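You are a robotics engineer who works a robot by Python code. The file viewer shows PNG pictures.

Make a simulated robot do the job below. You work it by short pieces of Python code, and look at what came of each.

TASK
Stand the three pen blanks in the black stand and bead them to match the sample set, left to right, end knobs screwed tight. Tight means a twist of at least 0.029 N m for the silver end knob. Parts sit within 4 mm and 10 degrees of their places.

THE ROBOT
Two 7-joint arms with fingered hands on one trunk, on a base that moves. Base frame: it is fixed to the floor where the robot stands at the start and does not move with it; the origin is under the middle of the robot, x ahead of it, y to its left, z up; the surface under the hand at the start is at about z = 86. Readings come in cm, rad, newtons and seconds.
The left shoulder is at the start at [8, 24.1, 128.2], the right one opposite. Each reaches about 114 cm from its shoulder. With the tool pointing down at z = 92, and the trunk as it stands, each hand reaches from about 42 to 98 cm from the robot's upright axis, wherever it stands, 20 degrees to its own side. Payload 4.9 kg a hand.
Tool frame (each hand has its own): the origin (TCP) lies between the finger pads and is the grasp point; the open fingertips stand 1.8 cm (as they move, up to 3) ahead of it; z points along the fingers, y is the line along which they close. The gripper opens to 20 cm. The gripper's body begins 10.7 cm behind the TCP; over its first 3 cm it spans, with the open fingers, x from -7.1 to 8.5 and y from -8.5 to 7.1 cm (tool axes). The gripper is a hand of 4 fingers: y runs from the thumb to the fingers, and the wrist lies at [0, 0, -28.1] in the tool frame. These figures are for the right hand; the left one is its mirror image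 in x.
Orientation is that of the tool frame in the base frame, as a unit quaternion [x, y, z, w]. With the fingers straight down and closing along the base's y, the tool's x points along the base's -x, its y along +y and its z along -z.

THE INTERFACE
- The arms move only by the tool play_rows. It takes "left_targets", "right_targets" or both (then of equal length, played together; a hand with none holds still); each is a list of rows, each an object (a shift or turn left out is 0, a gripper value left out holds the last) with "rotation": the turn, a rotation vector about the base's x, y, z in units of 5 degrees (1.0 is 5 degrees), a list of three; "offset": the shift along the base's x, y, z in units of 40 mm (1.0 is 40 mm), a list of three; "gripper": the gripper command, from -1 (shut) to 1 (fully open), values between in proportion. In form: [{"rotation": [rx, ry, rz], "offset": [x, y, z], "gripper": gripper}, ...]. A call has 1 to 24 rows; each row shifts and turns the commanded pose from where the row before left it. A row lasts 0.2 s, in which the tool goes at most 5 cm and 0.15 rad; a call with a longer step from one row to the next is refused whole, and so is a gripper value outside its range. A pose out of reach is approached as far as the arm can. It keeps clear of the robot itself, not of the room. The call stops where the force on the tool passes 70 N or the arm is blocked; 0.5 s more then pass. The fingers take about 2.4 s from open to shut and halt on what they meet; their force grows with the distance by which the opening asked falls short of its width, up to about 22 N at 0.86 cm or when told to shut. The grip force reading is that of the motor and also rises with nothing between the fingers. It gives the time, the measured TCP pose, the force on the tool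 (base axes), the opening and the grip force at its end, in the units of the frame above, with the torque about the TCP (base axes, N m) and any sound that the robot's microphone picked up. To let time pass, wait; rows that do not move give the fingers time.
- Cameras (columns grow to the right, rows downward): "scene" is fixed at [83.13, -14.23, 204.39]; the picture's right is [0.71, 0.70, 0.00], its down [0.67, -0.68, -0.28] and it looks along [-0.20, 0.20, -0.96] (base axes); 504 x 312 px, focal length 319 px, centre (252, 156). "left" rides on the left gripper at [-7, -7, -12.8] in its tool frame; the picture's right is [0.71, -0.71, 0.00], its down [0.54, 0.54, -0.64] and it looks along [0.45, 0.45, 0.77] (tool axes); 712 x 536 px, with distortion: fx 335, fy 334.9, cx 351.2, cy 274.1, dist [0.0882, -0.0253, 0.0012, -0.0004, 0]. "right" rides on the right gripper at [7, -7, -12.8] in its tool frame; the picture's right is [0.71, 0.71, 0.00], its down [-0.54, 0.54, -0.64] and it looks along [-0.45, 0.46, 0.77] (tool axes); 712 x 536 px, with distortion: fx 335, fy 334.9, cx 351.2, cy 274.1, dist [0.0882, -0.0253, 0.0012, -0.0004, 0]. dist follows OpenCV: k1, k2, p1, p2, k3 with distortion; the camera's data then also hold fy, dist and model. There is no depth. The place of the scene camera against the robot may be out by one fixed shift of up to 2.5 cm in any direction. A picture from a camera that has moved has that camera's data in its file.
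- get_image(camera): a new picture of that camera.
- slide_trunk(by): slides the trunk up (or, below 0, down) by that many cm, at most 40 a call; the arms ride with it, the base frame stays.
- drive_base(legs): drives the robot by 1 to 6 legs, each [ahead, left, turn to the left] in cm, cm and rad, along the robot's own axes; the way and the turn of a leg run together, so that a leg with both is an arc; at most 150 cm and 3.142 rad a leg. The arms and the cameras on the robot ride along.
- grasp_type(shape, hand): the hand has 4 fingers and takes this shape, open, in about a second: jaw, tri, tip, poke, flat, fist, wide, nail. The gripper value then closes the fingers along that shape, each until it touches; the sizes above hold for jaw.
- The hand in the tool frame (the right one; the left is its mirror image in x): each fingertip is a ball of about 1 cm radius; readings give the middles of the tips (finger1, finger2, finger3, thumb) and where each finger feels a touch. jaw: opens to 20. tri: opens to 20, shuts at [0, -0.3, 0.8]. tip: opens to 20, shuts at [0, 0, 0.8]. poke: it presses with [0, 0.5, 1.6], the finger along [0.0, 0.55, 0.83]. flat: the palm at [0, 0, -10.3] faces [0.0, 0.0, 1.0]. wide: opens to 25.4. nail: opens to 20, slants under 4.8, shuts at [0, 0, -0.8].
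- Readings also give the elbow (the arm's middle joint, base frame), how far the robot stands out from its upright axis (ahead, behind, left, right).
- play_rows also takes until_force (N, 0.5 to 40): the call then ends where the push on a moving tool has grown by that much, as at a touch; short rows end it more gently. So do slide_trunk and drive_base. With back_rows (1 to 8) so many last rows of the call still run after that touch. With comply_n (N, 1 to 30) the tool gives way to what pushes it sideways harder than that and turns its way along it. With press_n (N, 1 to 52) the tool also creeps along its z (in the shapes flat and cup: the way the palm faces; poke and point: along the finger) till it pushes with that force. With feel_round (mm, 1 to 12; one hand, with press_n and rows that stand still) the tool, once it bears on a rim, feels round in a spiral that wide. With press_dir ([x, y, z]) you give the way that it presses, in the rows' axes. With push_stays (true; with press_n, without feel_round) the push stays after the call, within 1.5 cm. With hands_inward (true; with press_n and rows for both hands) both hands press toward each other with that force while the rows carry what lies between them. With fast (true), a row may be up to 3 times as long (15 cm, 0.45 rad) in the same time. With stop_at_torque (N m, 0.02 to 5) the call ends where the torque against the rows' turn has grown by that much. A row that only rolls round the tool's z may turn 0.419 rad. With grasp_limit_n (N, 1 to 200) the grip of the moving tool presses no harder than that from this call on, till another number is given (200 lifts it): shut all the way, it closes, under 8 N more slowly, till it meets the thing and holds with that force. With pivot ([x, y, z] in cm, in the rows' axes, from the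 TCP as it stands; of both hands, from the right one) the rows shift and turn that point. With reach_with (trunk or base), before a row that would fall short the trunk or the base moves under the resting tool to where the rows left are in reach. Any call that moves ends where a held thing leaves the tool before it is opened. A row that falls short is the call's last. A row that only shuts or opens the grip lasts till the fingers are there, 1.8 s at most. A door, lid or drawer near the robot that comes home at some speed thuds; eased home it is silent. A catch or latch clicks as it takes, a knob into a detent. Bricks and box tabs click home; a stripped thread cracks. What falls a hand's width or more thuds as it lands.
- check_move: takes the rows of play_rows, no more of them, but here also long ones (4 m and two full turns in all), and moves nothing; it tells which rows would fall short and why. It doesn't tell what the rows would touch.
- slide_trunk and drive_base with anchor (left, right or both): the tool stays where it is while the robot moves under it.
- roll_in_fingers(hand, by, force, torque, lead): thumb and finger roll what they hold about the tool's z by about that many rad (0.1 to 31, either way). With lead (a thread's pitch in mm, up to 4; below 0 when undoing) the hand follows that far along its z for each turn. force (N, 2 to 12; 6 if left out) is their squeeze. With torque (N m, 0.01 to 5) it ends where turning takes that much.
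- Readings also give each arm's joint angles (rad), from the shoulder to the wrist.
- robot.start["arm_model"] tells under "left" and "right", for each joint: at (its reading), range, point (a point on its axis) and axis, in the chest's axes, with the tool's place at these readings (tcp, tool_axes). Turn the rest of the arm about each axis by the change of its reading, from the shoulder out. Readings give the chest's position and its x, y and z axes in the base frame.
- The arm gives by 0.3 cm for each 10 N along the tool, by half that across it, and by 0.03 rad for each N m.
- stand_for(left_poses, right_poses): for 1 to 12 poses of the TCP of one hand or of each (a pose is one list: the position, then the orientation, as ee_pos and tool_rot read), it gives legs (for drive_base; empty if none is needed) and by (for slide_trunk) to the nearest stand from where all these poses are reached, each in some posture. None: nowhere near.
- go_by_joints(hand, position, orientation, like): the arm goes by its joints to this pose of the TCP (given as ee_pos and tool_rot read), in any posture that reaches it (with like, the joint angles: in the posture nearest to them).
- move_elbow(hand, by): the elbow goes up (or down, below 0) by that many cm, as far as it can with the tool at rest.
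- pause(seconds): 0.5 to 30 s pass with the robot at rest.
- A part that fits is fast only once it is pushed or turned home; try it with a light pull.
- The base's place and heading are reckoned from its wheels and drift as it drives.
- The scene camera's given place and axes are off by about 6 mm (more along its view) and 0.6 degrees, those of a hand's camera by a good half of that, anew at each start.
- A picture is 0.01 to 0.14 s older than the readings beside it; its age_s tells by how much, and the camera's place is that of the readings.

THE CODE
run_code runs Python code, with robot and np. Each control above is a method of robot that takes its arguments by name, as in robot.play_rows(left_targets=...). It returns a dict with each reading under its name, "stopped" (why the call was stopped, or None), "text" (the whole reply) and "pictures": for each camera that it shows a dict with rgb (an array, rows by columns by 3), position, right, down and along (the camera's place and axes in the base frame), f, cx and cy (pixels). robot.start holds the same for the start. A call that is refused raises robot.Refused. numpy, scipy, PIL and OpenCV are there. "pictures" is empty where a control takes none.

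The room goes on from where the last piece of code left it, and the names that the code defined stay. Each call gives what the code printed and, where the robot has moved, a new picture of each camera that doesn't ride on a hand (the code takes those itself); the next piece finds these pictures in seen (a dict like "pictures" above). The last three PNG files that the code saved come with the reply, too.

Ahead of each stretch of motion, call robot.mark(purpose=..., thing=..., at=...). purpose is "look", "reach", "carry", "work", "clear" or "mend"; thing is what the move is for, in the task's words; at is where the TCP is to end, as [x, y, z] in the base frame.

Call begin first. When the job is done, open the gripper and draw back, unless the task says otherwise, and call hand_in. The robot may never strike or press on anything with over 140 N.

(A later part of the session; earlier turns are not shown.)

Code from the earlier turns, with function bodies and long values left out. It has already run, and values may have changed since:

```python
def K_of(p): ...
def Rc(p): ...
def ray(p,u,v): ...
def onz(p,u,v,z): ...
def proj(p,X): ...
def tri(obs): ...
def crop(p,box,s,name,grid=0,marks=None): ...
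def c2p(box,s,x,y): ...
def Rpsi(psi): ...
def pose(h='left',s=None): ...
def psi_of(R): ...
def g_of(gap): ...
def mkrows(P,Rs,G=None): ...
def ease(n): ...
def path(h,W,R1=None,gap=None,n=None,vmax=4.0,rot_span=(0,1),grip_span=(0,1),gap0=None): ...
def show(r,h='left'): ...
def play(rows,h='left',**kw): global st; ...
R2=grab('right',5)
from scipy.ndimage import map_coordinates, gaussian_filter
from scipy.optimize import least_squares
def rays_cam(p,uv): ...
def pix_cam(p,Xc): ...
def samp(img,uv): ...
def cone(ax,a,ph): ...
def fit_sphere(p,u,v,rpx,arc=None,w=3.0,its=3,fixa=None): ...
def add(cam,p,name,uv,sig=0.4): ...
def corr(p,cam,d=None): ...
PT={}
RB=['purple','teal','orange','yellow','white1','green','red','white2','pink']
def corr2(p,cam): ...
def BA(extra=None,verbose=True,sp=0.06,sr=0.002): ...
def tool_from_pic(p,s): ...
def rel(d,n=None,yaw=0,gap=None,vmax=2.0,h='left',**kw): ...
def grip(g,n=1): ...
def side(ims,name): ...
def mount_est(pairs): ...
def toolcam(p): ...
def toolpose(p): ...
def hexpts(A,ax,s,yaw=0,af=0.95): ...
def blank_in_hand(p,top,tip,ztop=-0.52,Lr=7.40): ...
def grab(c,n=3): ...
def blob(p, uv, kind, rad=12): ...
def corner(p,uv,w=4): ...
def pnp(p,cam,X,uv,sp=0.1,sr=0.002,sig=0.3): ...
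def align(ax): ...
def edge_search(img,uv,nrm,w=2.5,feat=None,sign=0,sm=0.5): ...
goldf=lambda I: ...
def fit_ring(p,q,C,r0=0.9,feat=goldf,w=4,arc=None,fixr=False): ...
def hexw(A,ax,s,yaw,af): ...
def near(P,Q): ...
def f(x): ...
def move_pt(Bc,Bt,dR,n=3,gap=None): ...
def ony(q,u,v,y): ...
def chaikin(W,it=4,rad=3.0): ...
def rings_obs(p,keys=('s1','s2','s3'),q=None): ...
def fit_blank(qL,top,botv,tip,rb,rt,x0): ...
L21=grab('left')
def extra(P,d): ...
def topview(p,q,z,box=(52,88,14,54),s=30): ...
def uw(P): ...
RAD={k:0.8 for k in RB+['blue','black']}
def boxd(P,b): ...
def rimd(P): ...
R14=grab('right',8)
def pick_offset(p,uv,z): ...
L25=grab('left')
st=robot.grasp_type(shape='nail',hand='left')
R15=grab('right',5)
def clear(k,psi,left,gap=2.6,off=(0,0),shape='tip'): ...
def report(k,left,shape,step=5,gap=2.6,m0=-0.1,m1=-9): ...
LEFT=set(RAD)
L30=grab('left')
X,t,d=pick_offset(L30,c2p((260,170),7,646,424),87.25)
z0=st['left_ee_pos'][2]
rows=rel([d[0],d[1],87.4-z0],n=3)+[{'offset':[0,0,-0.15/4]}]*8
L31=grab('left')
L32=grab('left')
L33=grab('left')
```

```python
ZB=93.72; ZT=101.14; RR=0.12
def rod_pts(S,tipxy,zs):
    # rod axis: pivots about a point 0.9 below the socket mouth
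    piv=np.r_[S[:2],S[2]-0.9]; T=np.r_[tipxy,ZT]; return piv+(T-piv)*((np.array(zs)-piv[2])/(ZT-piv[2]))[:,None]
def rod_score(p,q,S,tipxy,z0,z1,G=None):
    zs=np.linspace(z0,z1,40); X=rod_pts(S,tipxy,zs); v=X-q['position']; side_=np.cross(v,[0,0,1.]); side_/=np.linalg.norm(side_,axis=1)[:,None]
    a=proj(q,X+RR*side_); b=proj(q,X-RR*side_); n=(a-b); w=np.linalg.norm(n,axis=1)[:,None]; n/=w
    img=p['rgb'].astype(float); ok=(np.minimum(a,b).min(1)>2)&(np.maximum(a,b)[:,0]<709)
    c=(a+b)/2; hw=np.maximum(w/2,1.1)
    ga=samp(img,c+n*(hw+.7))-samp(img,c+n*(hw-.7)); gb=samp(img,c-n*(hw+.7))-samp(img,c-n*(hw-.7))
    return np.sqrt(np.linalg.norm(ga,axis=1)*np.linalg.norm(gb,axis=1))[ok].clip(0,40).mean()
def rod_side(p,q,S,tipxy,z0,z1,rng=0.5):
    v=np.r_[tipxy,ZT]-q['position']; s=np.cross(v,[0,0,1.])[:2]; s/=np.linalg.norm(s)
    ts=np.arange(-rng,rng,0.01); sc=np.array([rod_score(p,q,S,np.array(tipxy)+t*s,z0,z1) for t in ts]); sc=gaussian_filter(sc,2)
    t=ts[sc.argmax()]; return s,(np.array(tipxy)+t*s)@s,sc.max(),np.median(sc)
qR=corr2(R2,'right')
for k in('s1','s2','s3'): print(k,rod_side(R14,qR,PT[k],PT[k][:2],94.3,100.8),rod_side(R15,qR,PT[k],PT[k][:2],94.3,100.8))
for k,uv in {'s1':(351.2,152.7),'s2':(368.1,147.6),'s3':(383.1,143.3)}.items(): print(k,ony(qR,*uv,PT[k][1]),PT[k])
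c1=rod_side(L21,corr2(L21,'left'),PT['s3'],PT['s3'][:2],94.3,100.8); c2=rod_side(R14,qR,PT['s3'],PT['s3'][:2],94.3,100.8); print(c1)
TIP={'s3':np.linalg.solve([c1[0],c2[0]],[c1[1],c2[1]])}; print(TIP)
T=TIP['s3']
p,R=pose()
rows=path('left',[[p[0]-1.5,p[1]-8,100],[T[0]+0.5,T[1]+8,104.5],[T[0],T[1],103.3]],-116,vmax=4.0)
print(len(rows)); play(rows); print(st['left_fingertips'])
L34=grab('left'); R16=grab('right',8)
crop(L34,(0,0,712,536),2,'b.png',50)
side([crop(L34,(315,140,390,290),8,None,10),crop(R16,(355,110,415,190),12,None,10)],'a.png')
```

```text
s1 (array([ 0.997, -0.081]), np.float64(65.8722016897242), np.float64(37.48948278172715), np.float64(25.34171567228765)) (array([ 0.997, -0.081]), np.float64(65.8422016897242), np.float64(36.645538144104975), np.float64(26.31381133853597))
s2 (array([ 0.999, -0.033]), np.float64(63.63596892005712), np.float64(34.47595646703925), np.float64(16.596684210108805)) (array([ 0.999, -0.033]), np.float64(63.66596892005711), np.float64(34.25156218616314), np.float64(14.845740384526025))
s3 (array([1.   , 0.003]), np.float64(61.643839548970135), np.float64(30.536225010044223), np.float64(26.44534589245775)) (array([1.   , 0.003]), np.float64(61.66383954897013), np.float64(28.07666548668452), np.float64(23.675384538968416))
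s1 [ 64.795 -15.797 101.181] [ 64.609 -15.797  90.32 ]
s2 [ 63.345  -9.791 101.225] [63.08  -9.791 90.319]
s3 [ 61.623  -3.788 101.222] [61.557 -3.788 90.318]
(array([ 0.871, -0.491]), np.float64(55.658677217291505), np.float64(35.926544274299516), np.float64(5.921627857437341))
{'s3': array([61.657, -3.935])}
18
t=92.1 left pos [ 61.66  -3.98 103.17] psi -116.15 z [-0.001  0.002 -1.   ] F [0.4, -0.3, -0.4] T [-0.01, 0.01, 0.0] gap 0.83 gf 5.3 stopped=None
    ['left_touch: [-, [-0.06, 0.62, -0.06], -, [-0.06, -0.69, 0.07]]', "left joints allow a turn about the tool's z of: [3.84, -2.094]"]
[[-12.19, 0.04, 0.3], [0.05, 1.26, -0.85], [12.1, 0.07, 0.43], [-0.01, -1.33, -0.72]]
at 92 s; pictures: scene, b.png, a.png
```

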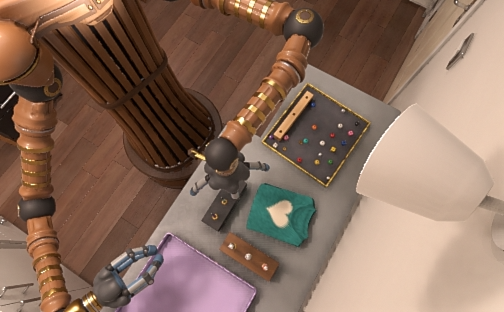

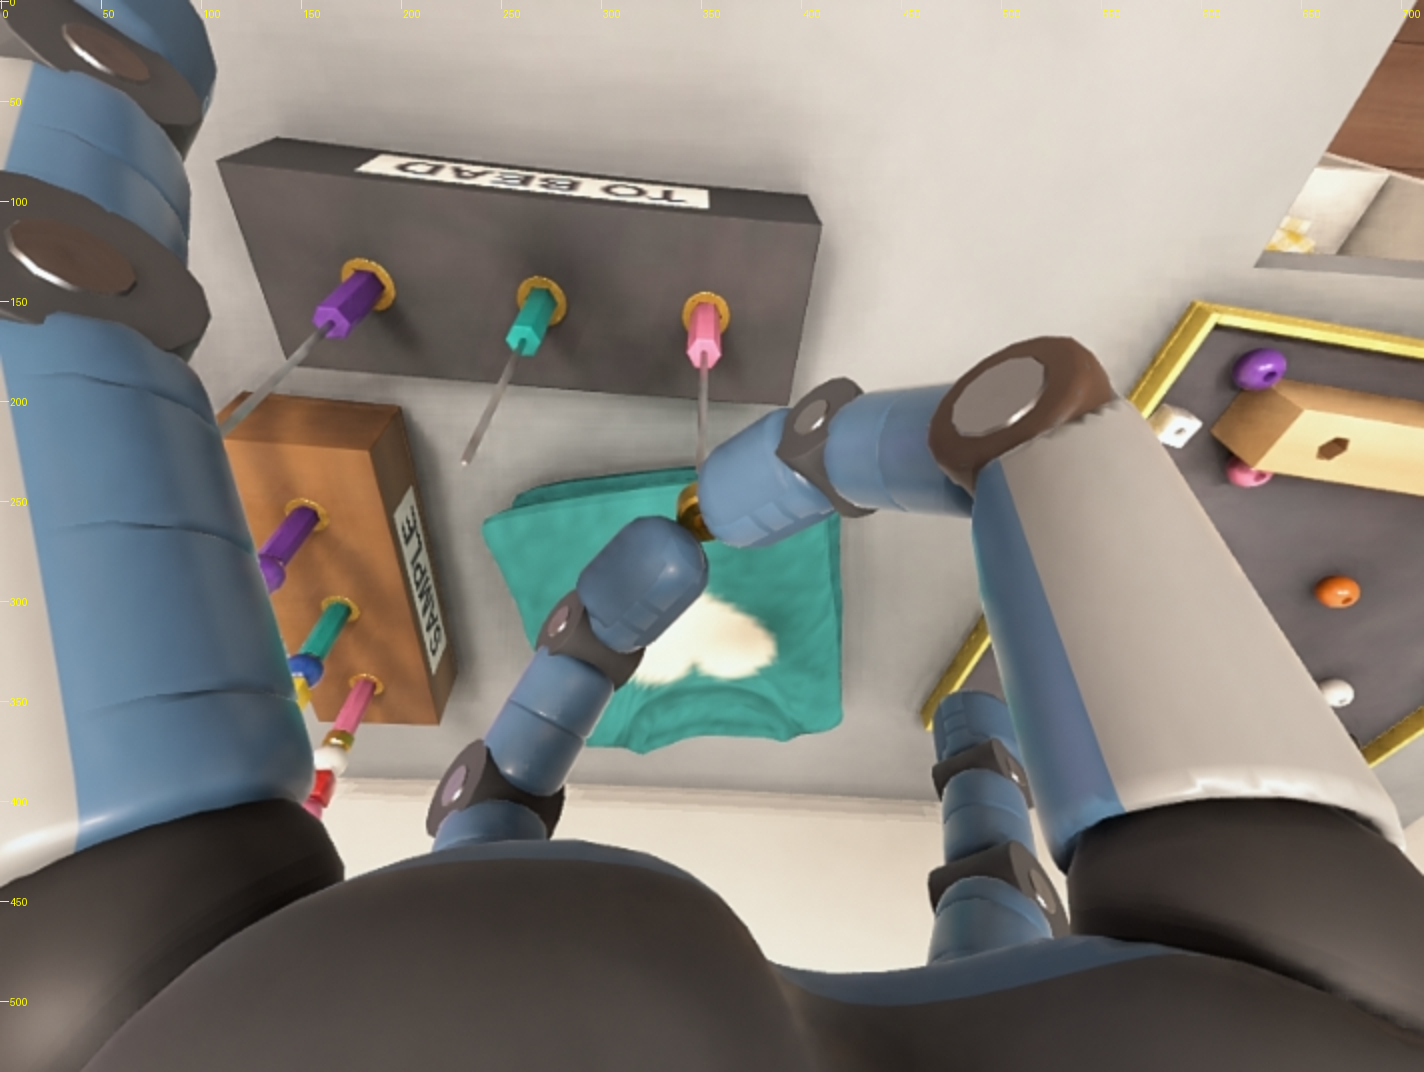

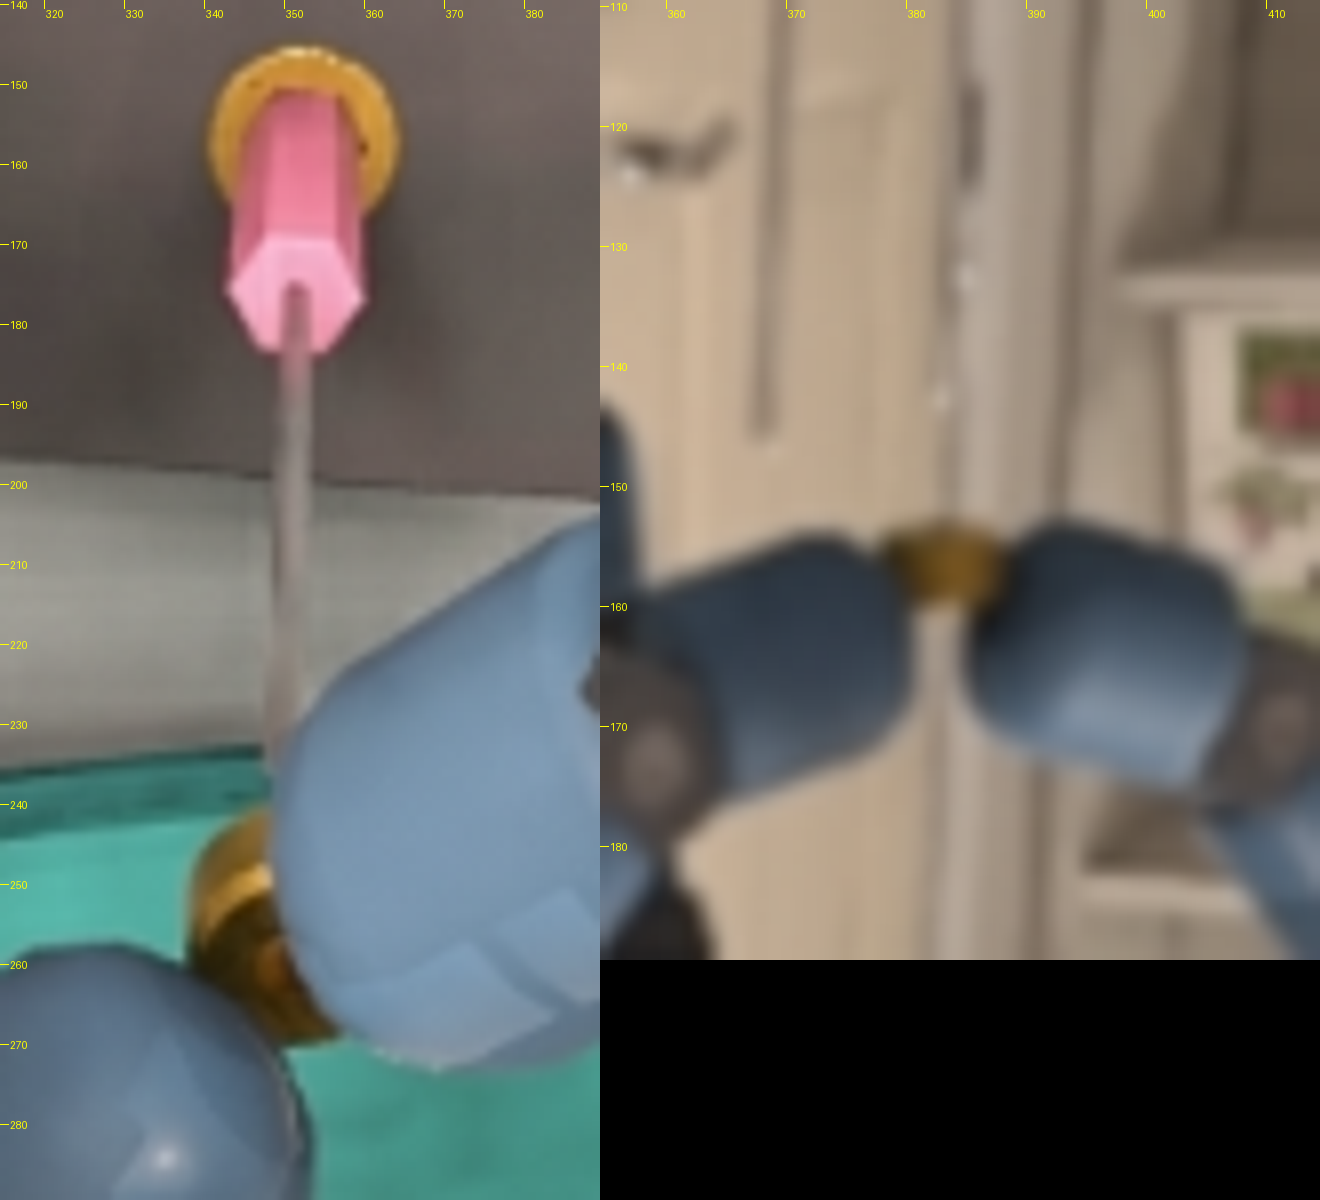

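```python
d=-0.06*np.array(L34['right'])
rows=[{'offset':[d[0]/4,d[1]/4,-0.5/4]},{'offset':[0,0,-0.5/4]}]+[{'offset':[0,0,-0.3/4]}]*5
play(rows,until_force=2.0); print(st['left_fingertips'])
L35=grab('left'); R17=grab('right',6)
side([crop(L35,(315,160,390,300),8,None,10),crop(R17,(355,100,415,180),12,None,10)],'a.png')
```

```text
t=94.0 left pos [ 61.42  -3.84 100.67] psi -115.99 z [-0.001  0.002 -1.   ] F [-1.3, -0.2, 0.9] T [0.01, -0.04, 0.03] gap 0.83 gf 5.1 stopped=None
    ['left_touch: [-, [-0.05, 0.6, -0.01], -, [-0.02, -0.7, 0.0]]', "left joints allow a turn about the tool's z of: [3.84, -2.094]"]
[[-12.19, 0.04, 0.3], [0.05, 1.26, -0.85], [12.1, 0.07, 0.43], [-0.01, -1.33, -0.72]]
at 94 s; pictures: scene, a.png
```

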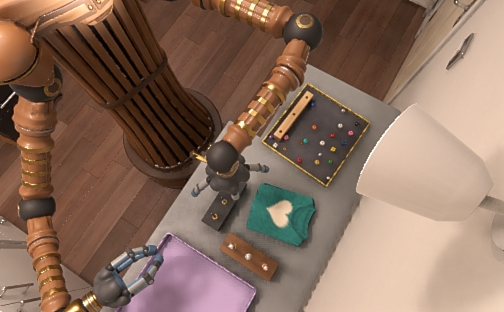

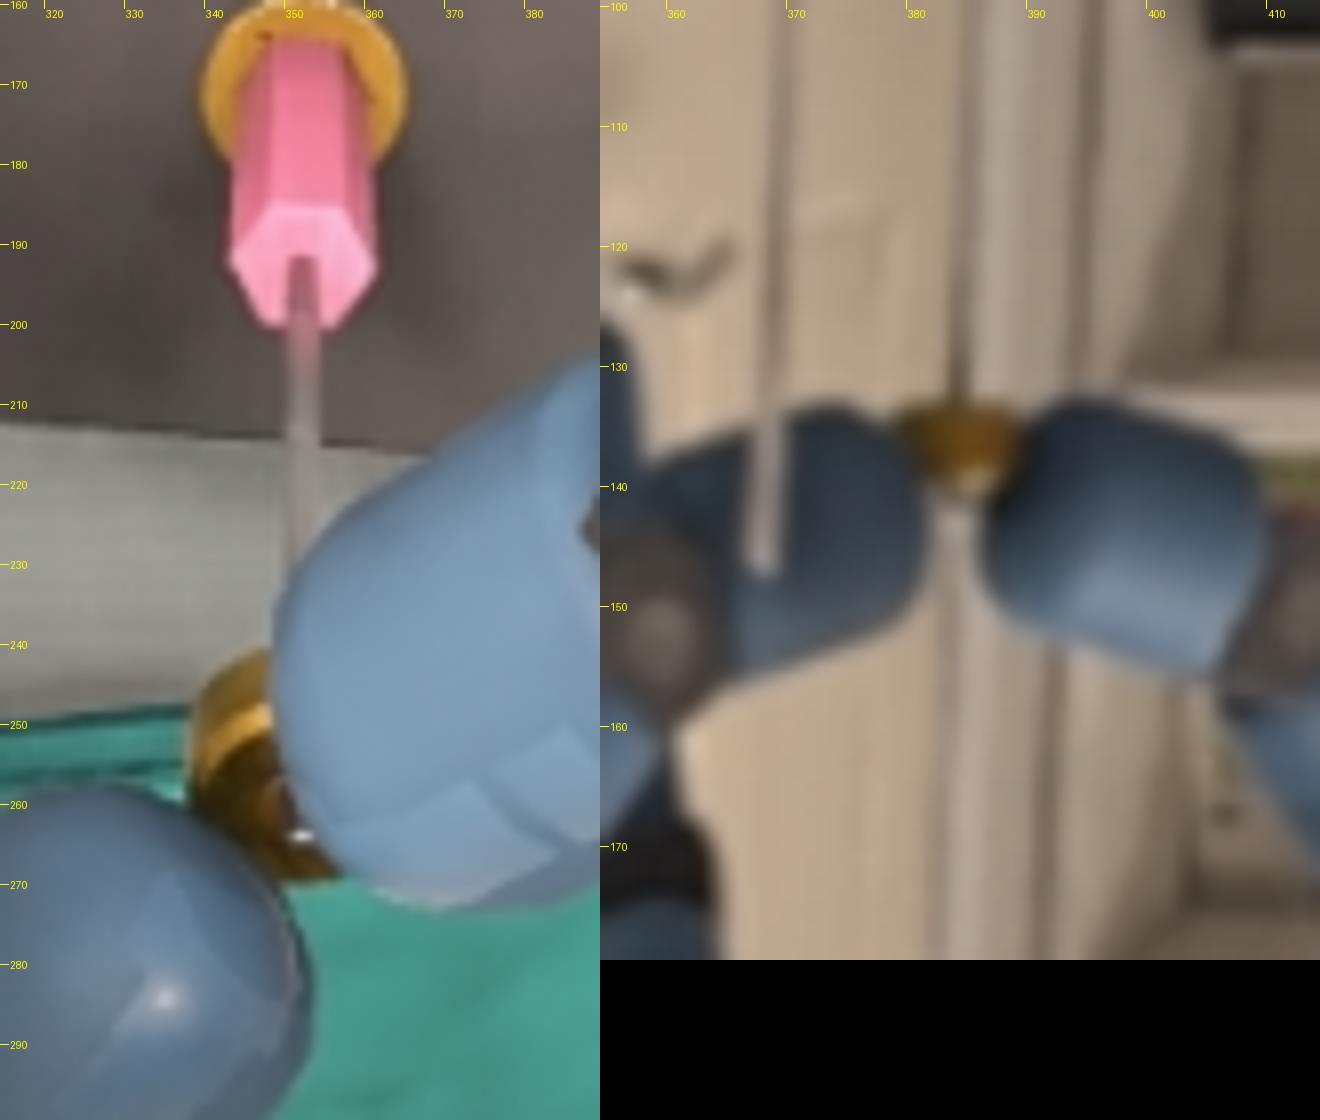

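```python
play(rel([0.03,0.0,-6.0],n=12),until_force=3); print(st['left_fingertips'])
L36=grab('left'); R18=grab('right',4)
robot.mark(purpose='clear',thing='gold spacer bead',at=[61.6,-3.8,104.5])
play(grip(g_of(2.5))); print(st['left_fingertips'])
L37=grab('left'); R19=grab('right',4)
side([crop(L37,(315,200,390,340),7,None,10),crop(R18,(355,50,415,130),7,None,10),crop(R19,(355,50,415,130),7,None,10)],'a.png')
```

```text
t=97.1 left pos [61.65 -4.02 94.71] psi -115.99 z [ 0.001  0.003 -1.   ] F [0.8, 1.1, 0.4] T [0.0, -0.01, 0.02] gap 0.84 gf 4.8 stopped=None
    ['left_touch: [-, [-0.02, 0.59, 0.01], -, [0.11, -0.7, 0.01]]', "left joints allow a turn about the tool's z of: [3.84, -2.094]"]
[[-12.19, 0.04, 0.3], [0.05, 1.26, -0.85], [12.1, 0.07, 0.43], [-0.01, -1.33, -0.72]]
t=98.5 left pos [61.64 -4.06 94.71] psi -116.15 z [-0.001  0.002 -1.   ] F [0.5, -0.1, -0.4] T [-0.01, 0.03, 0.03] gap 2.49 gf 0.0 stopped=None
    ['left_mean force: [0.22, 0.32, -0.04]', 'right_mean force: [-0.05, 0.14, -0.12]', "left joints allow a turn about the tool's z of: [3.84, -2.094]"]
[[-14.57, 0.04, -1.28], [-0.02, 2.16, -0.84], [14.57, 0.11, -1.3], [-0.03, -2.18, -0.71]]
at 99 s; pictures: scene, a.png
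```

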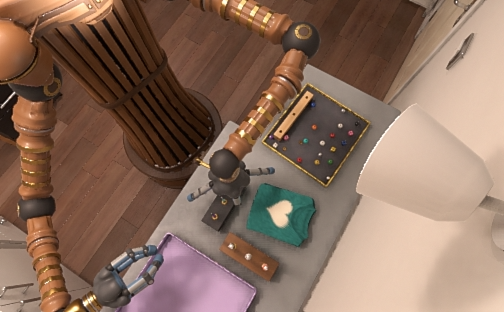

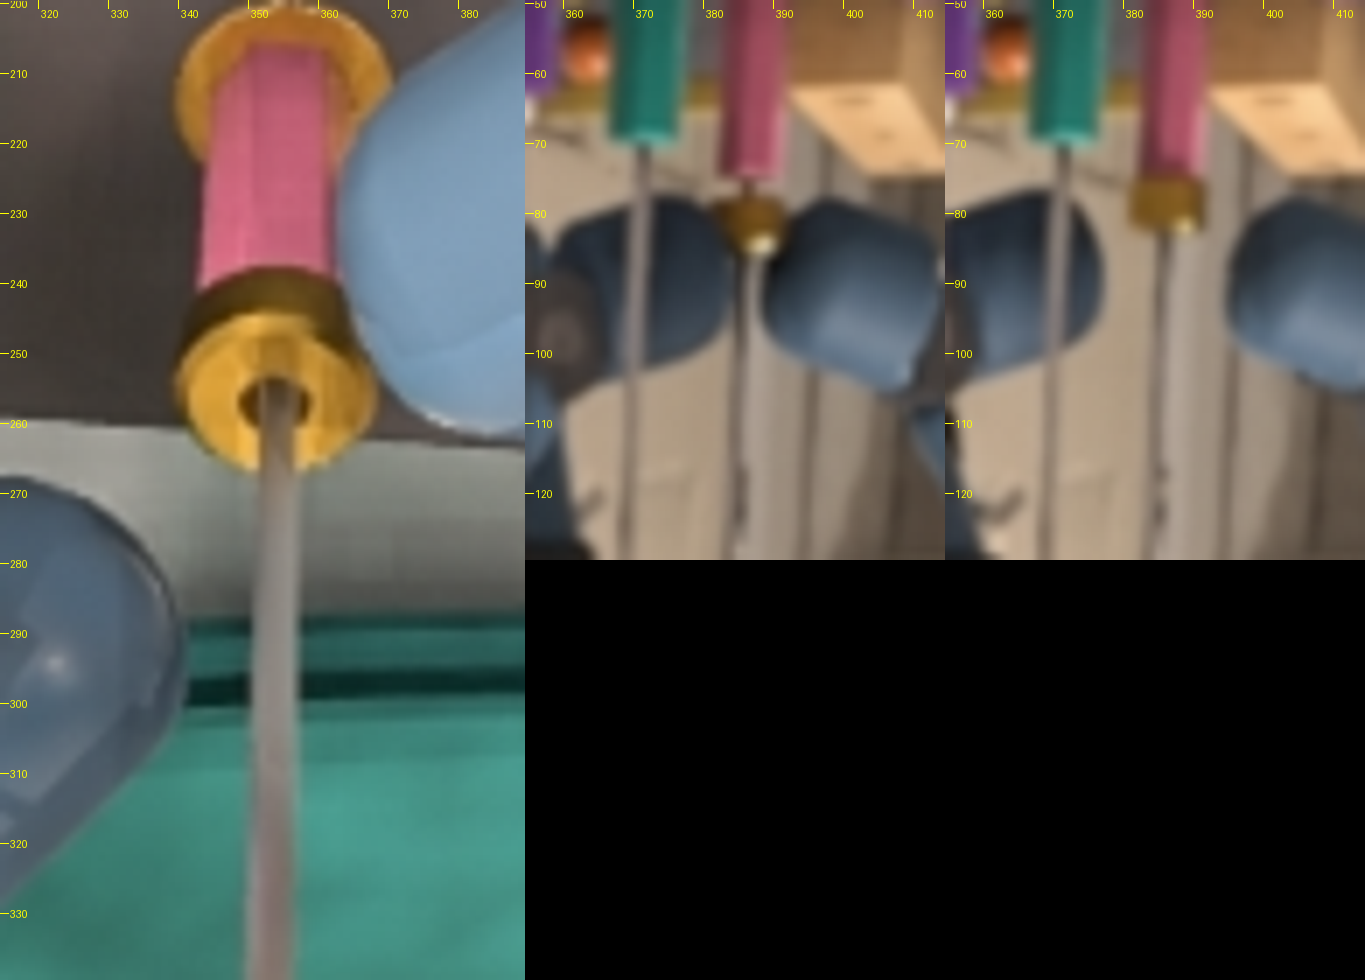

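```python
LEFT.discard('gold3')
def goto_part(k,psi,zh,gap=None,thing='',zc=104.0,off=(0,0)):
    P=PT[k][:2]+np.array(off); p,R=pose()
    robot.mark(purpose='reach',thing=thing,at=[float(P[0]),float(P[1]),float(zh-3)])
    v=P-p[:2]; v/=np.linalg.norm(v)
    W=[[p[0],p[1],zc+1],[*(P-v*3),max(zh+6,98)],[P[0],P[1],zh]]
    if p[2]>zc-1: W=W[1:]
    # stay high until the spare fingers are past the rods
    mid=p[:2]+v*min(20,np.linalg.norm(P-p[:2])-8)
    W.insert(len(W)-2,[mid[0],mid[1],zc+0.5])
    rows=path('left',W,psi,vmax=4.5,rot_span=(0.25,0.9))
    if gap is not None: rows[len(rows)//3]['gripper']=g_of(gap)
    print(len(rows)); return play(rows)
def fit_ball(p,X,r=0.8,arc=None,w=4):
    q=corr(p,'left'); d=np.linalg.norm(X-q['position']); uv=proj(q,X)
    c,a,E,e=fit_sphere(p,*uv,r/d*p['f'],arc=arc,w=w,fixa=np.arcsin(r/d)); return c,E,e
for nm,p,k in (('orange',L30,'orange'),('white1',L30,'white1'),('red',L30,'red'),('orange',L31,'orange'),('white1',L31,'white1'),('blue',L31,'blue')):
    q=corr(p,'left'); d=np.linalg.norm(PT[k]-q['position']); c,a,E,e=fit_sphere(p,*proj(q,PT[k]),0.8/d*335/ (Rc(q)@(PT[k]-q['position'])/d)[2]**1.3,w=4); print(k,c,proj(q,PT[k]),'r',np.sin(a)*d,e)
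goto_part('white2',-116,90.0,gap=2.7,thing='white round bead')
L38=grab('left'); q=corr(L38,'left')
c,E,e=fit_ball(L38,PT['white2'],arc=[(70,290)]); print(c,e,proj(q,PT['white2']))
crop(L38,(0,0,712,536),2,'b.png',50); crop(L38,(280,180,420,320),7,'a.png',20,marks=np.r_[E[::3],[c]])
```

```text
orange [327.469  91.644] [327.596  89.566] r 0.8827498131833071 0.09552540751525675
white1 [185.408 159.528] [184.426 158.123] r 0.8776871191529318 0.08963320505135092
red [269.889 235.205] [269.908 234.026] r 0.8693480672789181 0.22241933170464387
orange [321.627 115.951] [320.642 117.885] r 0.8753390087144959 0.10186674001516753
white1 [155.945 191.379] [153.865 193.774] r 0.8761878090728379 0.10346367015799116
blue [615.908 108.287] [616.245 111.362] r 0.8805381735746562 0.10347283655000715
20
t=103.6 left pos [73.53 43.06 89.96] psi -116.15 z [-0.001  0.002 -1.   ] F [0.0, -0.5, 0.5] T [-0.05, 0.05, 0.01] gap 2.64 gf 0.0 stopped=None
    ["left joints allow a turn about the tool's z of: [2.967, -2.967]"]
[351.937 228.847] 0.3987463669808291 [352.73  228.788]
at 104 s; pictures: scene, b.png, a.png
```

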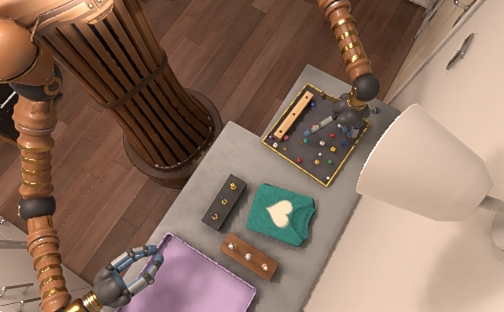

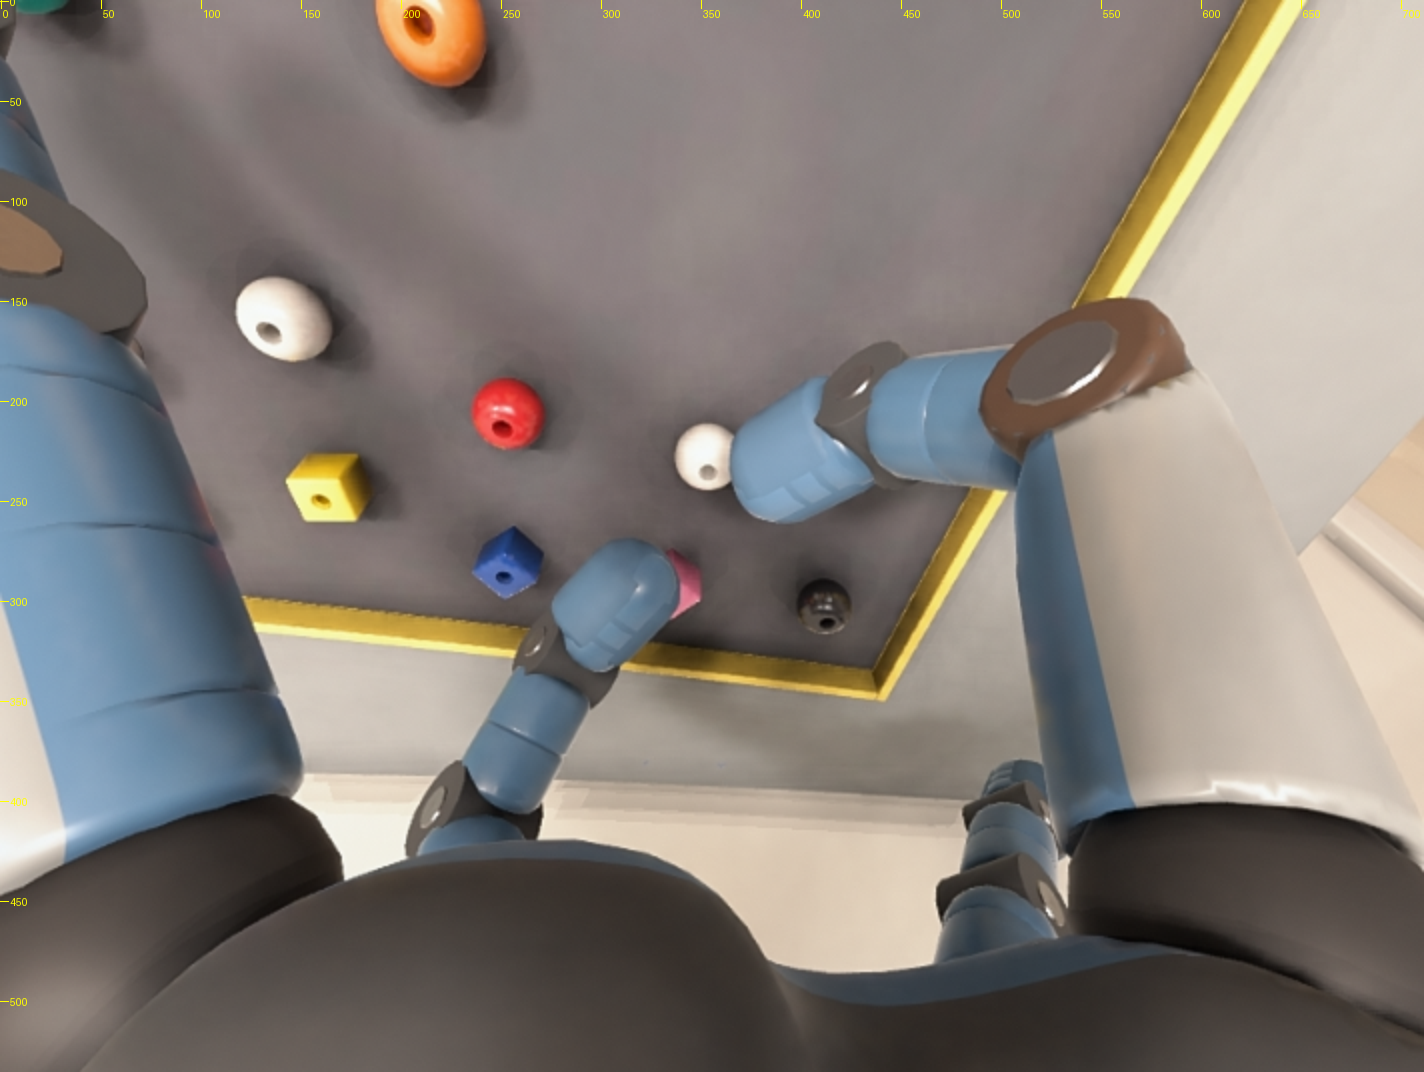

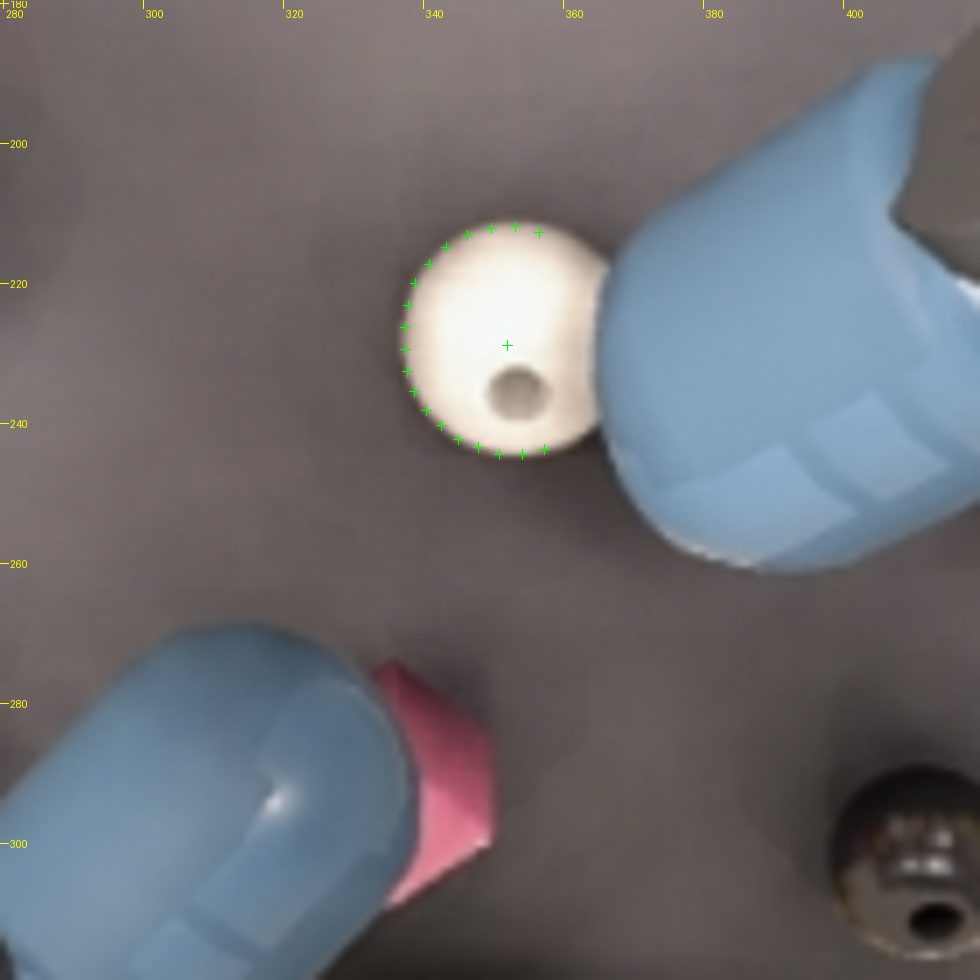

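```python
RBALL=0.877
for k in RB+['blue']: RAD[k]=RBALL
def fit_ball(p,X,r=RBALL,arc=None,w=4,q=None):
    q=q or corr(p,'left'); d=np.linalg.norm(X-q['position']); uv=proj(q,X)
    c,a,E,e=fit_sphere(p,*uv,r/d*p['f'],arc=arc,w=w,fixa=np.arcsin(r/d)); return c,E,e
c,E,e=fit_ball(L38,PT['white2'],arc=[(65,295)]); X,t,d=pick_offset(L38,c,87.33); print(c,e,X,t,d)
def touch_down(d,zc,pre=0.55):
    z0=st['left_ee_pos'][2]
    rows=rel([d[0],d[1],zc+pre-z0],n=3)+[{'offset':[0,0,-0.2/4]}]*6
    return play(rows,until_force=2.5)
touch_down(d,86.7)
L39=grab('left')
play(grip(-1),grasp_limit_n=5,press_n=2); print(st['left_fingertips'])
L40=grab('left')
robot.mark(purpose='carry',thing='white round bead',at=[61.6,-3.8,96])
play([{'offset':[0,0,0.8/4]}]*4); print(st['left_fingertips'])
L41=grab('left'); side([crop(x,(320,225,385,305),7,None,10) for x in (L39,L40,L41)],'a.png')
```

```text
[353.317 228.08 ] 0.12142321656161478 [73.258 43.143 87.33 ] [ 0.129 -0.133  2.678] [-0.063  0.174  0.   ]
t=106.3 left pos [73.27 43.37 86.74] psi -115.99 z [-0.001  0.002 -1.   ] F [0.8, 0.9, 1.3] T [0.0, -0.01, 0.02] gap 2.68 gf 0.1 stopped=stopped in row 9 (left hand): the force on the tool changed by as much as was asked; the commanded pose now lies on the row's line, as far along as the tool got
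    ['left_touch: [-, [0.05, 2.3, 0.18], -, [0.08, -2.27, 0.25]]', "left joints allow a turn about the tool's z of: [2.967, -2.967]", "stopped in row 9 (left hand): the force on the tool changed by as much as was asked; the commanded pose now lies on the row's line, as far along as the tool got"]
t=107.2 left pos [73.22 43.35 86.72] psi -116.15 z [-0.001  0.002 -1.   ] F [-0.3, -0.6, 0.7] T [0.02, -0.01, -0.02] gap 1.41 gf 5.0 stopped=None
    ['left_touch: [-, [-0.03, 0.96, -0.59], -, [-0.05, -0.99, -0.35]]', "left joints allow a turn about the tool's z of: [2.967, -2.967]"]
[[-14.57, 0.04, -1.28], [0.11, 1.7, -0.76], [14.15, 0.02, -1.03], [0.04, -1.52, -0.8]]
t=108.5 left pos [73.01 43.5  89.67] psi -115.99 z [ 0.002  0.001 -1.   ] F [-0.8, 0.4, -0.1] T [0.0, -0.01, 0.0] gap 1.42 gf 4.7 stopped=None
    ['left_touch: [-, [-0.02, 0.87, -0.76], -, [0.09, -0.82, -0.69]]', "left joints allow a turn about the tool's z of: [2.967, -2.967]"]
[[-12.51, 0.0, 0.12], [0.01, 1.61, -0.92], [13.19, -0.03, -0.26], [0.03, -1.64, -0.98]]
at 109 s; pictures: scene, a.png
```

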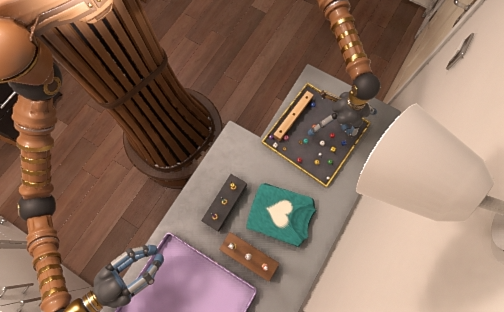

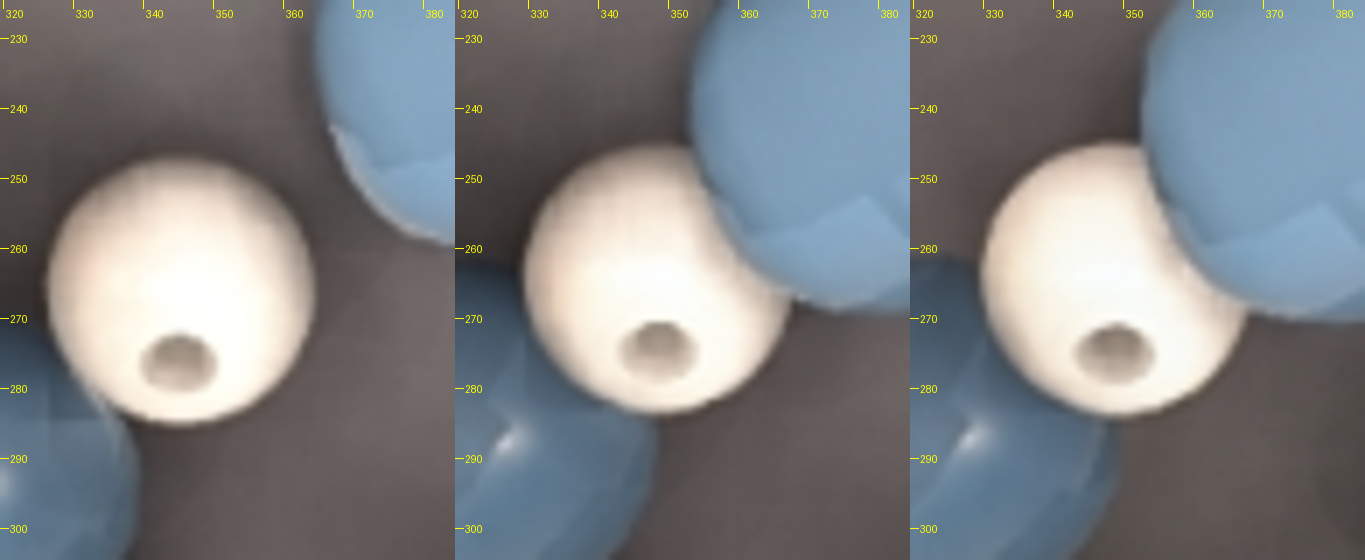

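```python
def carry_to(k,zh,psi=-116,off=(0,0),R1=None,zc=None):
    T=TIP[k]+np.array(off); p,R=pose(); v=T-p[:2]; Ld=np.linalg.norm(v); v/=Ld
    zc=zc or zh+1.6
    W=[[*(p[:2]+v*2),max(p[2]+5,96)],[*(p[:2]+v*max(Ld*0.4,5)),zc+0.5],[T[0],T[1],zc]]
    rows=path('left',W,psi if R1 is None else R1,vmax=4.4,rot_span=(0.1,0.9))
    if len(rows)>21: print('long',len(rows))
    n=3; rows+=[{'offset':[0,0,(zh-zc)/n/4]}]*n
    return play(rows)
STK=['cNL','cNR','cFL','cFR','cNLb','cNRb']
def loc_stand(p,verbose=False):
    q=corr(p,'left'); X=[];uv=[];sg=[]
    for it in range(2):
        X=[];uv=[];sg=[]
        for k,u in rings_obs(p,q=q).items(): X.append(PT[k]);uv.append(u);sg.append(.15)
        if it:
            for k in ('cNL','cNR','cFL','cNLb'):
                u=proj(q,PT[k])
                if 10<u[0]<700 and 10<u[1]<420:
                    c=corner(p,u,3)
                    if np.linalg.norm(c-u)<1.5: X.append(PT[k]);uv.append(c);sg.append(.35)
        q0=corr(p,'left'); S=np.r_[[.1]*3,[.002]*3]; Xa=np.array(X);ua=np.array(uv);sa=np.array(sg)[:,None]
        s=least_squares(lambda d:np.r_[((np.atleast_2d(proj(corr(q0,'left',d),Xa))-ua)/sa).ravel(),d/S],np.zeros(6),loss='soft_l1',x_scale=S)
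        q=corr(q0,'left',s.x)
    if verbose: print('loc',len(X),'shift',q['position']-q0['position'],'rms',np.sqrt(np.mean(s.fun[:-6]**2)).round(2))
    return q
def hole_centre(p,uv,rpx=5.2,ratio=0.8):
    img=p['rgb'].astype(float); c=np.array(uv,float); ph=np.radians(np.arange(0,360,10.)); a,b=rpx,rpx*ratio
    for it in range(3):
        P=c+np.c_[a*np.cos(ph),b*np.sin(ph)]; n=np.c_[b*np.cos(ph),a*np.sin(ph)]; n/=np.linalg.norm(n,axis=1)[:,None]
        E,g=edge_search(img,P,n,3 if it==0 else 1.5,lambda I:I.mean(-1),1); ok=g>0.3*np.median(g)
        s=least_squares(lambda x:np.r_[(np.hypot((E[ok,0]-x[0])/x[2],(E[ok,1]-x[1])/x[3])-1)*rpx,(x[3]/x[2]-ratio)*5],[*c,a,b],loss='cauchy',f_scale=0.3); c=s.x[:2];a,b=s.x[2:]
    return c,a,b
def ball_in_hand(p,uv0,arcs=((160,275),(20,110))):
    c,a,E,e=fit_sphere(p,*uv0,19.2,arc=arcs,w=3); return c,a,E,e
carry_to('s3',103.0)
L42=grab('left',4); R20=grab('right',8)
qL=loc_stand(L42,True)
c,a,E,e=ball_in_hand(L42,(348.5,264)); hc=hole_centre(L42,c+[0,10.7]); print(c,a,RBALL/np.sin(a),e,hc)
cl=rod_side(L42,qL,PT['s3'],TIP['s3'],94.9,100.0,0.3); cr=rod_side(R20,qR,PT['s3'],TIP['s3'],94.9,100.8,0.3); print(cl,cr)
Tn=np.linalg.solve([cl[0],cr[0]],[cl[1],cr[1]]); print('tip',Tn)
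rr=ray(qL,*c); Xb=qL['position']+rr*RBALL/np.sin(a); print('bead',Xb)
side([crop(L42,(315,140,390,290),8,None,10,marks=np.r_[E[::4],[c,hc[0]],proj(qL,rod_pts(PT['s3'],Tn,[ZB,96,98,ZT]))]),crop(R20,(355,100,415,190),12,None,10,marks=proj(qR,np.r_[[Xb],rod_pts(PT['s3'],Tn,[99,ZT])]))],'a.png')
```

```text
t=113.9 left pos [ 61.84  -4.01 103.13] psi -116.15 z [-0.001  0.002 -1.   ] F [-0.2, 0.0, -0.8] T [0.03, 0.01, 0.01] gap 1.39 gf 5.5 stopped=None
    ['left_touch: [-, [-0.08, 0.78, -0.71], -, [-0.02, -0.9, -0.75]]', "left joints allow a turn about the tool's z of: [3.84, -2.094]"]
loc 6 shift [ 0.002  0.009 -0.025] rms 0.58
[349.044 263.451] 0.05701850544693235 15.389308739911085 0.10087505443857858 (array([349.299, 273.563]), np.float64(5.325145695000052), np.float64(4.168496122263291))
(array([ 0.351, -0.936]), np.float64(25.364656421700417), np.float64(22.936471237763303), np.float64(13.129270083166645)) (array([1.   , 0.001]), np.float64(61.68238029150631), np.float64(28.54727874331437), np.float64(19.826242602016098))
tip [61.687 -3.967]
bead [ 61.589  -4.248 103.745]
at 114 s; pictures: scene, a.png
```

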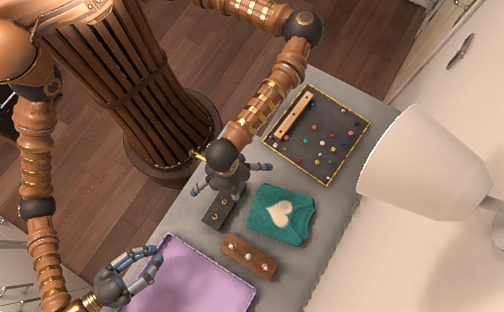

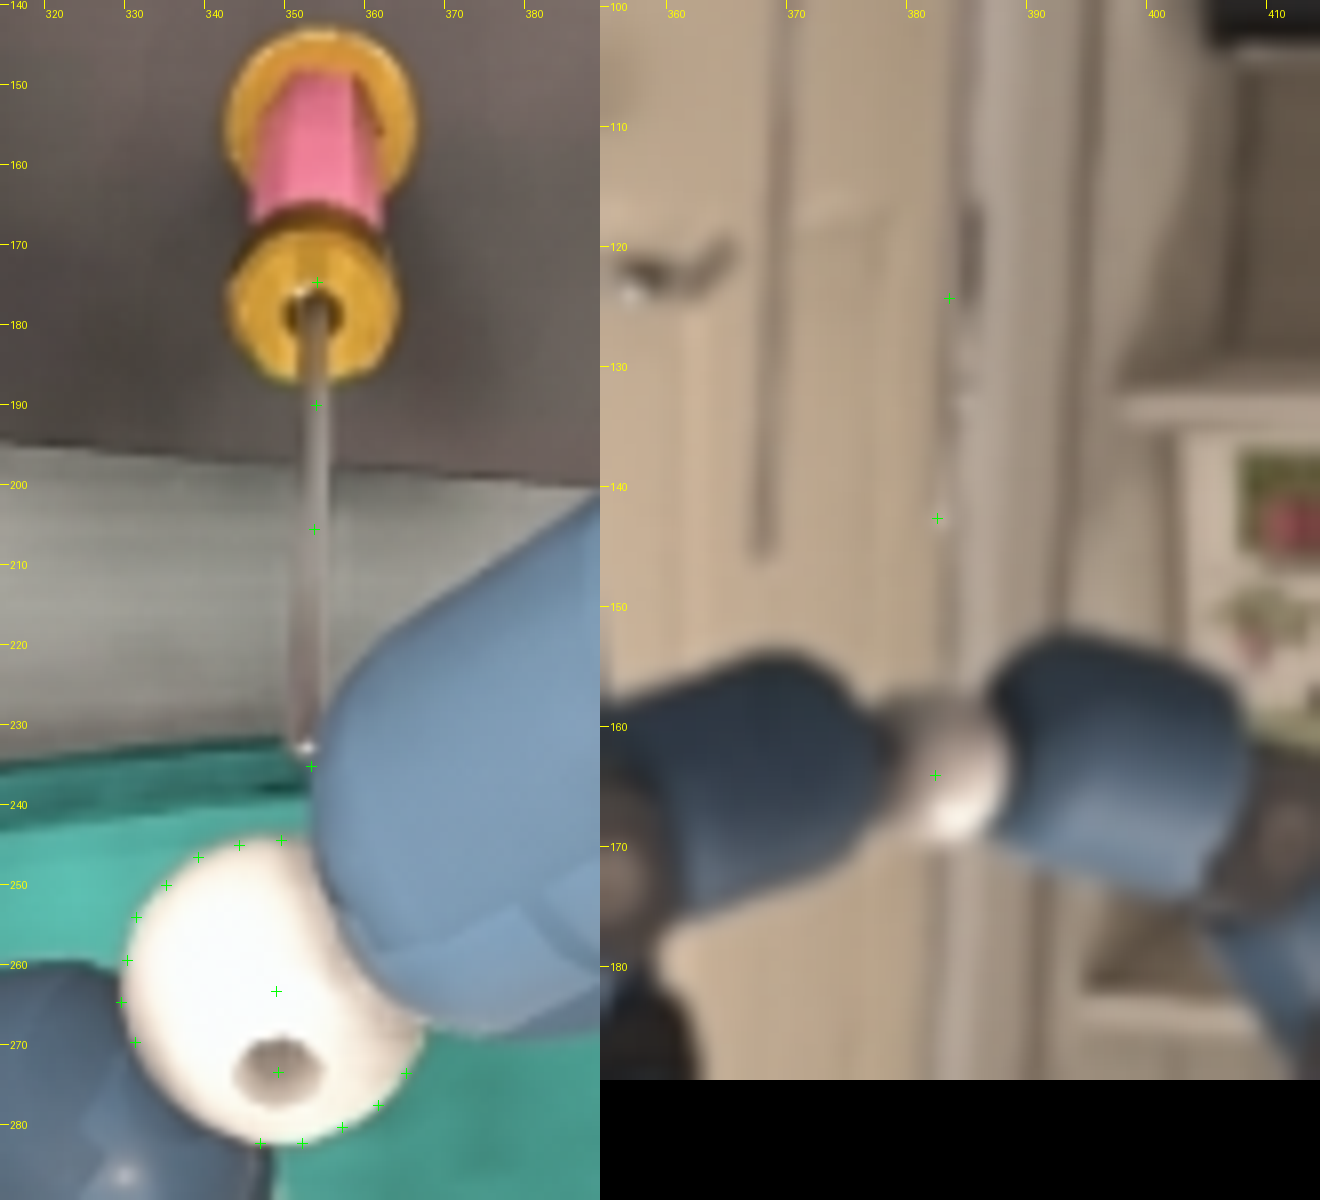

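```python
def tri2(qL,uvL,qR,uvR,sL=(.2,.2),sR=(.25,.5),X0=None):
    X0=tri([(qL,*uvL),(qR,*uvR)])[0]
    s=least_squares(lambda X:np.r_[(proj(qL,X)-uvL)/sL,(proj(qR,X)-uvR)/sR],X0); return s.x,s.fun*np.r_[sL,sR]
print(tri2(qL,(352.7,232.5),qR,(383.0,143.0)))
print(tri2(qL,c,qR,(382.3,163.3)))
Pt,Rt=toolpose(L42); print('tool',Rt.inv().apply(Xb-Pt-(qL['position']-corr(L42,'left')['position'])))
q34=loc_stand(L34,True)
print('teal tip',tri2(q34,(232,231.7),qR,(368.1,147.0)))
side([crop(R20,(365,135,400,178),20,None,5),crop(L34,(222,215,245,240),20,None,5)],'a.png')
```

```text
(array([ 61.588,  -4.046, 101.064]), array([-0.039,  0.119,  0.423, -0.854]))
(array([ 61.63 ,  -4.234, 103.687]), array([ 0.013, -0.037, -0.145,  0.367]))
tool [-0.208 -0.152 -0.741]
loc 7 shift [0.037 0.045 0.052] rms 1.3
teal tip (array([ 63.328,  -9.848, 101.112]), array([-0.018,  0.051,  0.152, -0.41 ]))
at 114 s; pictures: a.png
```

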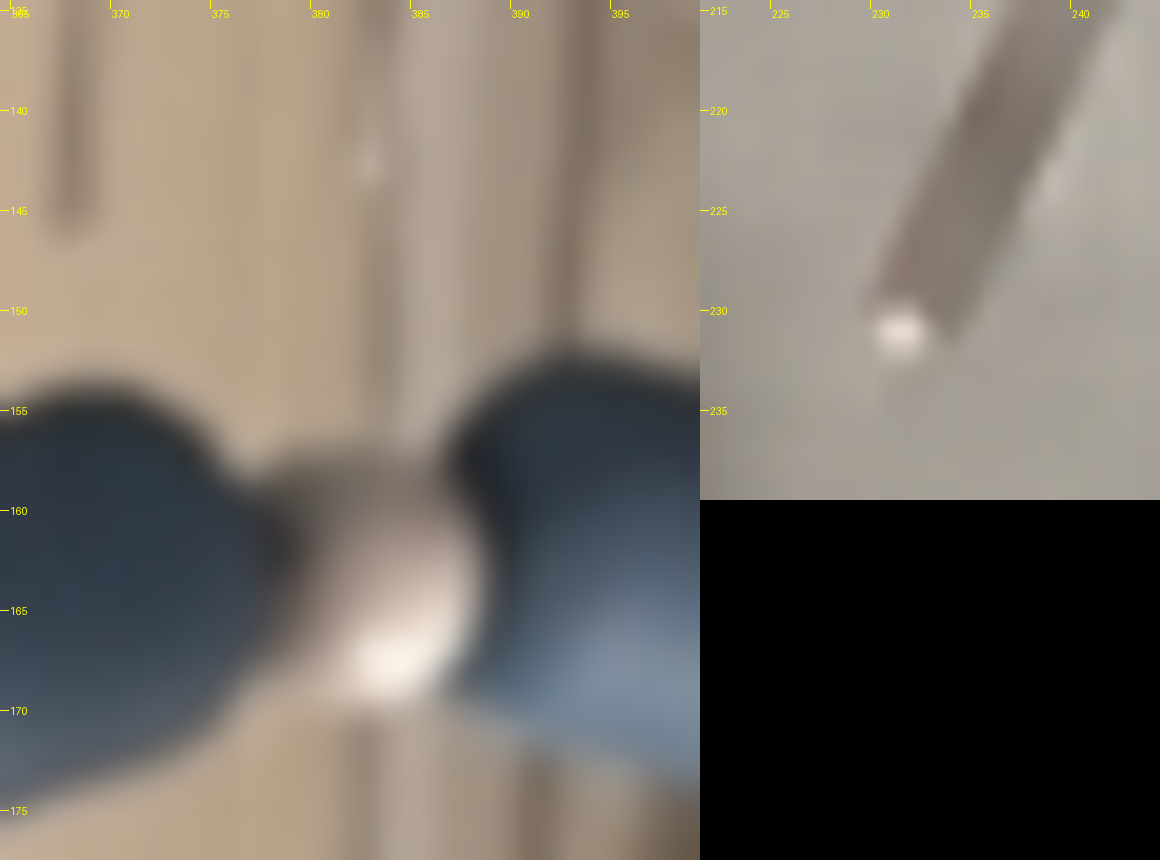

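```python
TIP['s3']=np.array([61.61,-4.03]); TIP['s2']=np.array([63.33,-9.85]); ZT=101.1
play(rel([-0.02,0.19,-1.3],n=3))
L43=grab('left',4); R21=grab('right',8)
qL=loc_stand(L43,True)
c,a,E,e=ball_in_hand(L43,c); print(c,RBALL/np.sin(a))
cl=rod_side(L43,qL,PT['s3'],TIP['s3'],94.9,99.5,0.3); print(cl)
Xb=qL['position']+ray(qL,*c)*15.45; print('bead',Xb,'lateral off',Xb[:2]@cl[0]-cl[1])
side([crop(L43,(315,150,390,290),8,None,10,marks=np.r_[[c],proj(qL,rod_pts(PT['s3'],TIP['s3'],[ZB,96,98,ZT]))]),crop(R21,(365,125,400,168),20,None,5,marks=proj(qR,np.r_[[Xb],rod_pts(PT['s3'],TIP['s3'],[ZT])]))],'a.png')
```

```text
t=114.8 left pos [ 61.75  -3.72 101.83] psi -115.99 z [-0.001  0.002 -1.   ] F [-0.6, -0.3, 0.3] T [0.04, 0.01, -0.06] gap 1.35 gf 5.0 stopped=None
    ['left_touch: [-, [-0.01, 0.83, -0.72], -, [0.01, -0.88, -0.71]]', "left joints allow a turn about the tool's z of: [3.84, -2.094]"]
loc 7 shift [-0.013 -0.038  0.068] rms 0.32
[349.224 263.18 ] 15.303603247693475
(array([ 0.322, -0.947]), np.float64(23.61499171101843), np.float64(26.46220523422562), np.float64(12.937758748418439))
bead [ 61.57   -4.008 102.464] lateral off -0.013180318994464812
at 115 s; pictures: scene, a.png
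```

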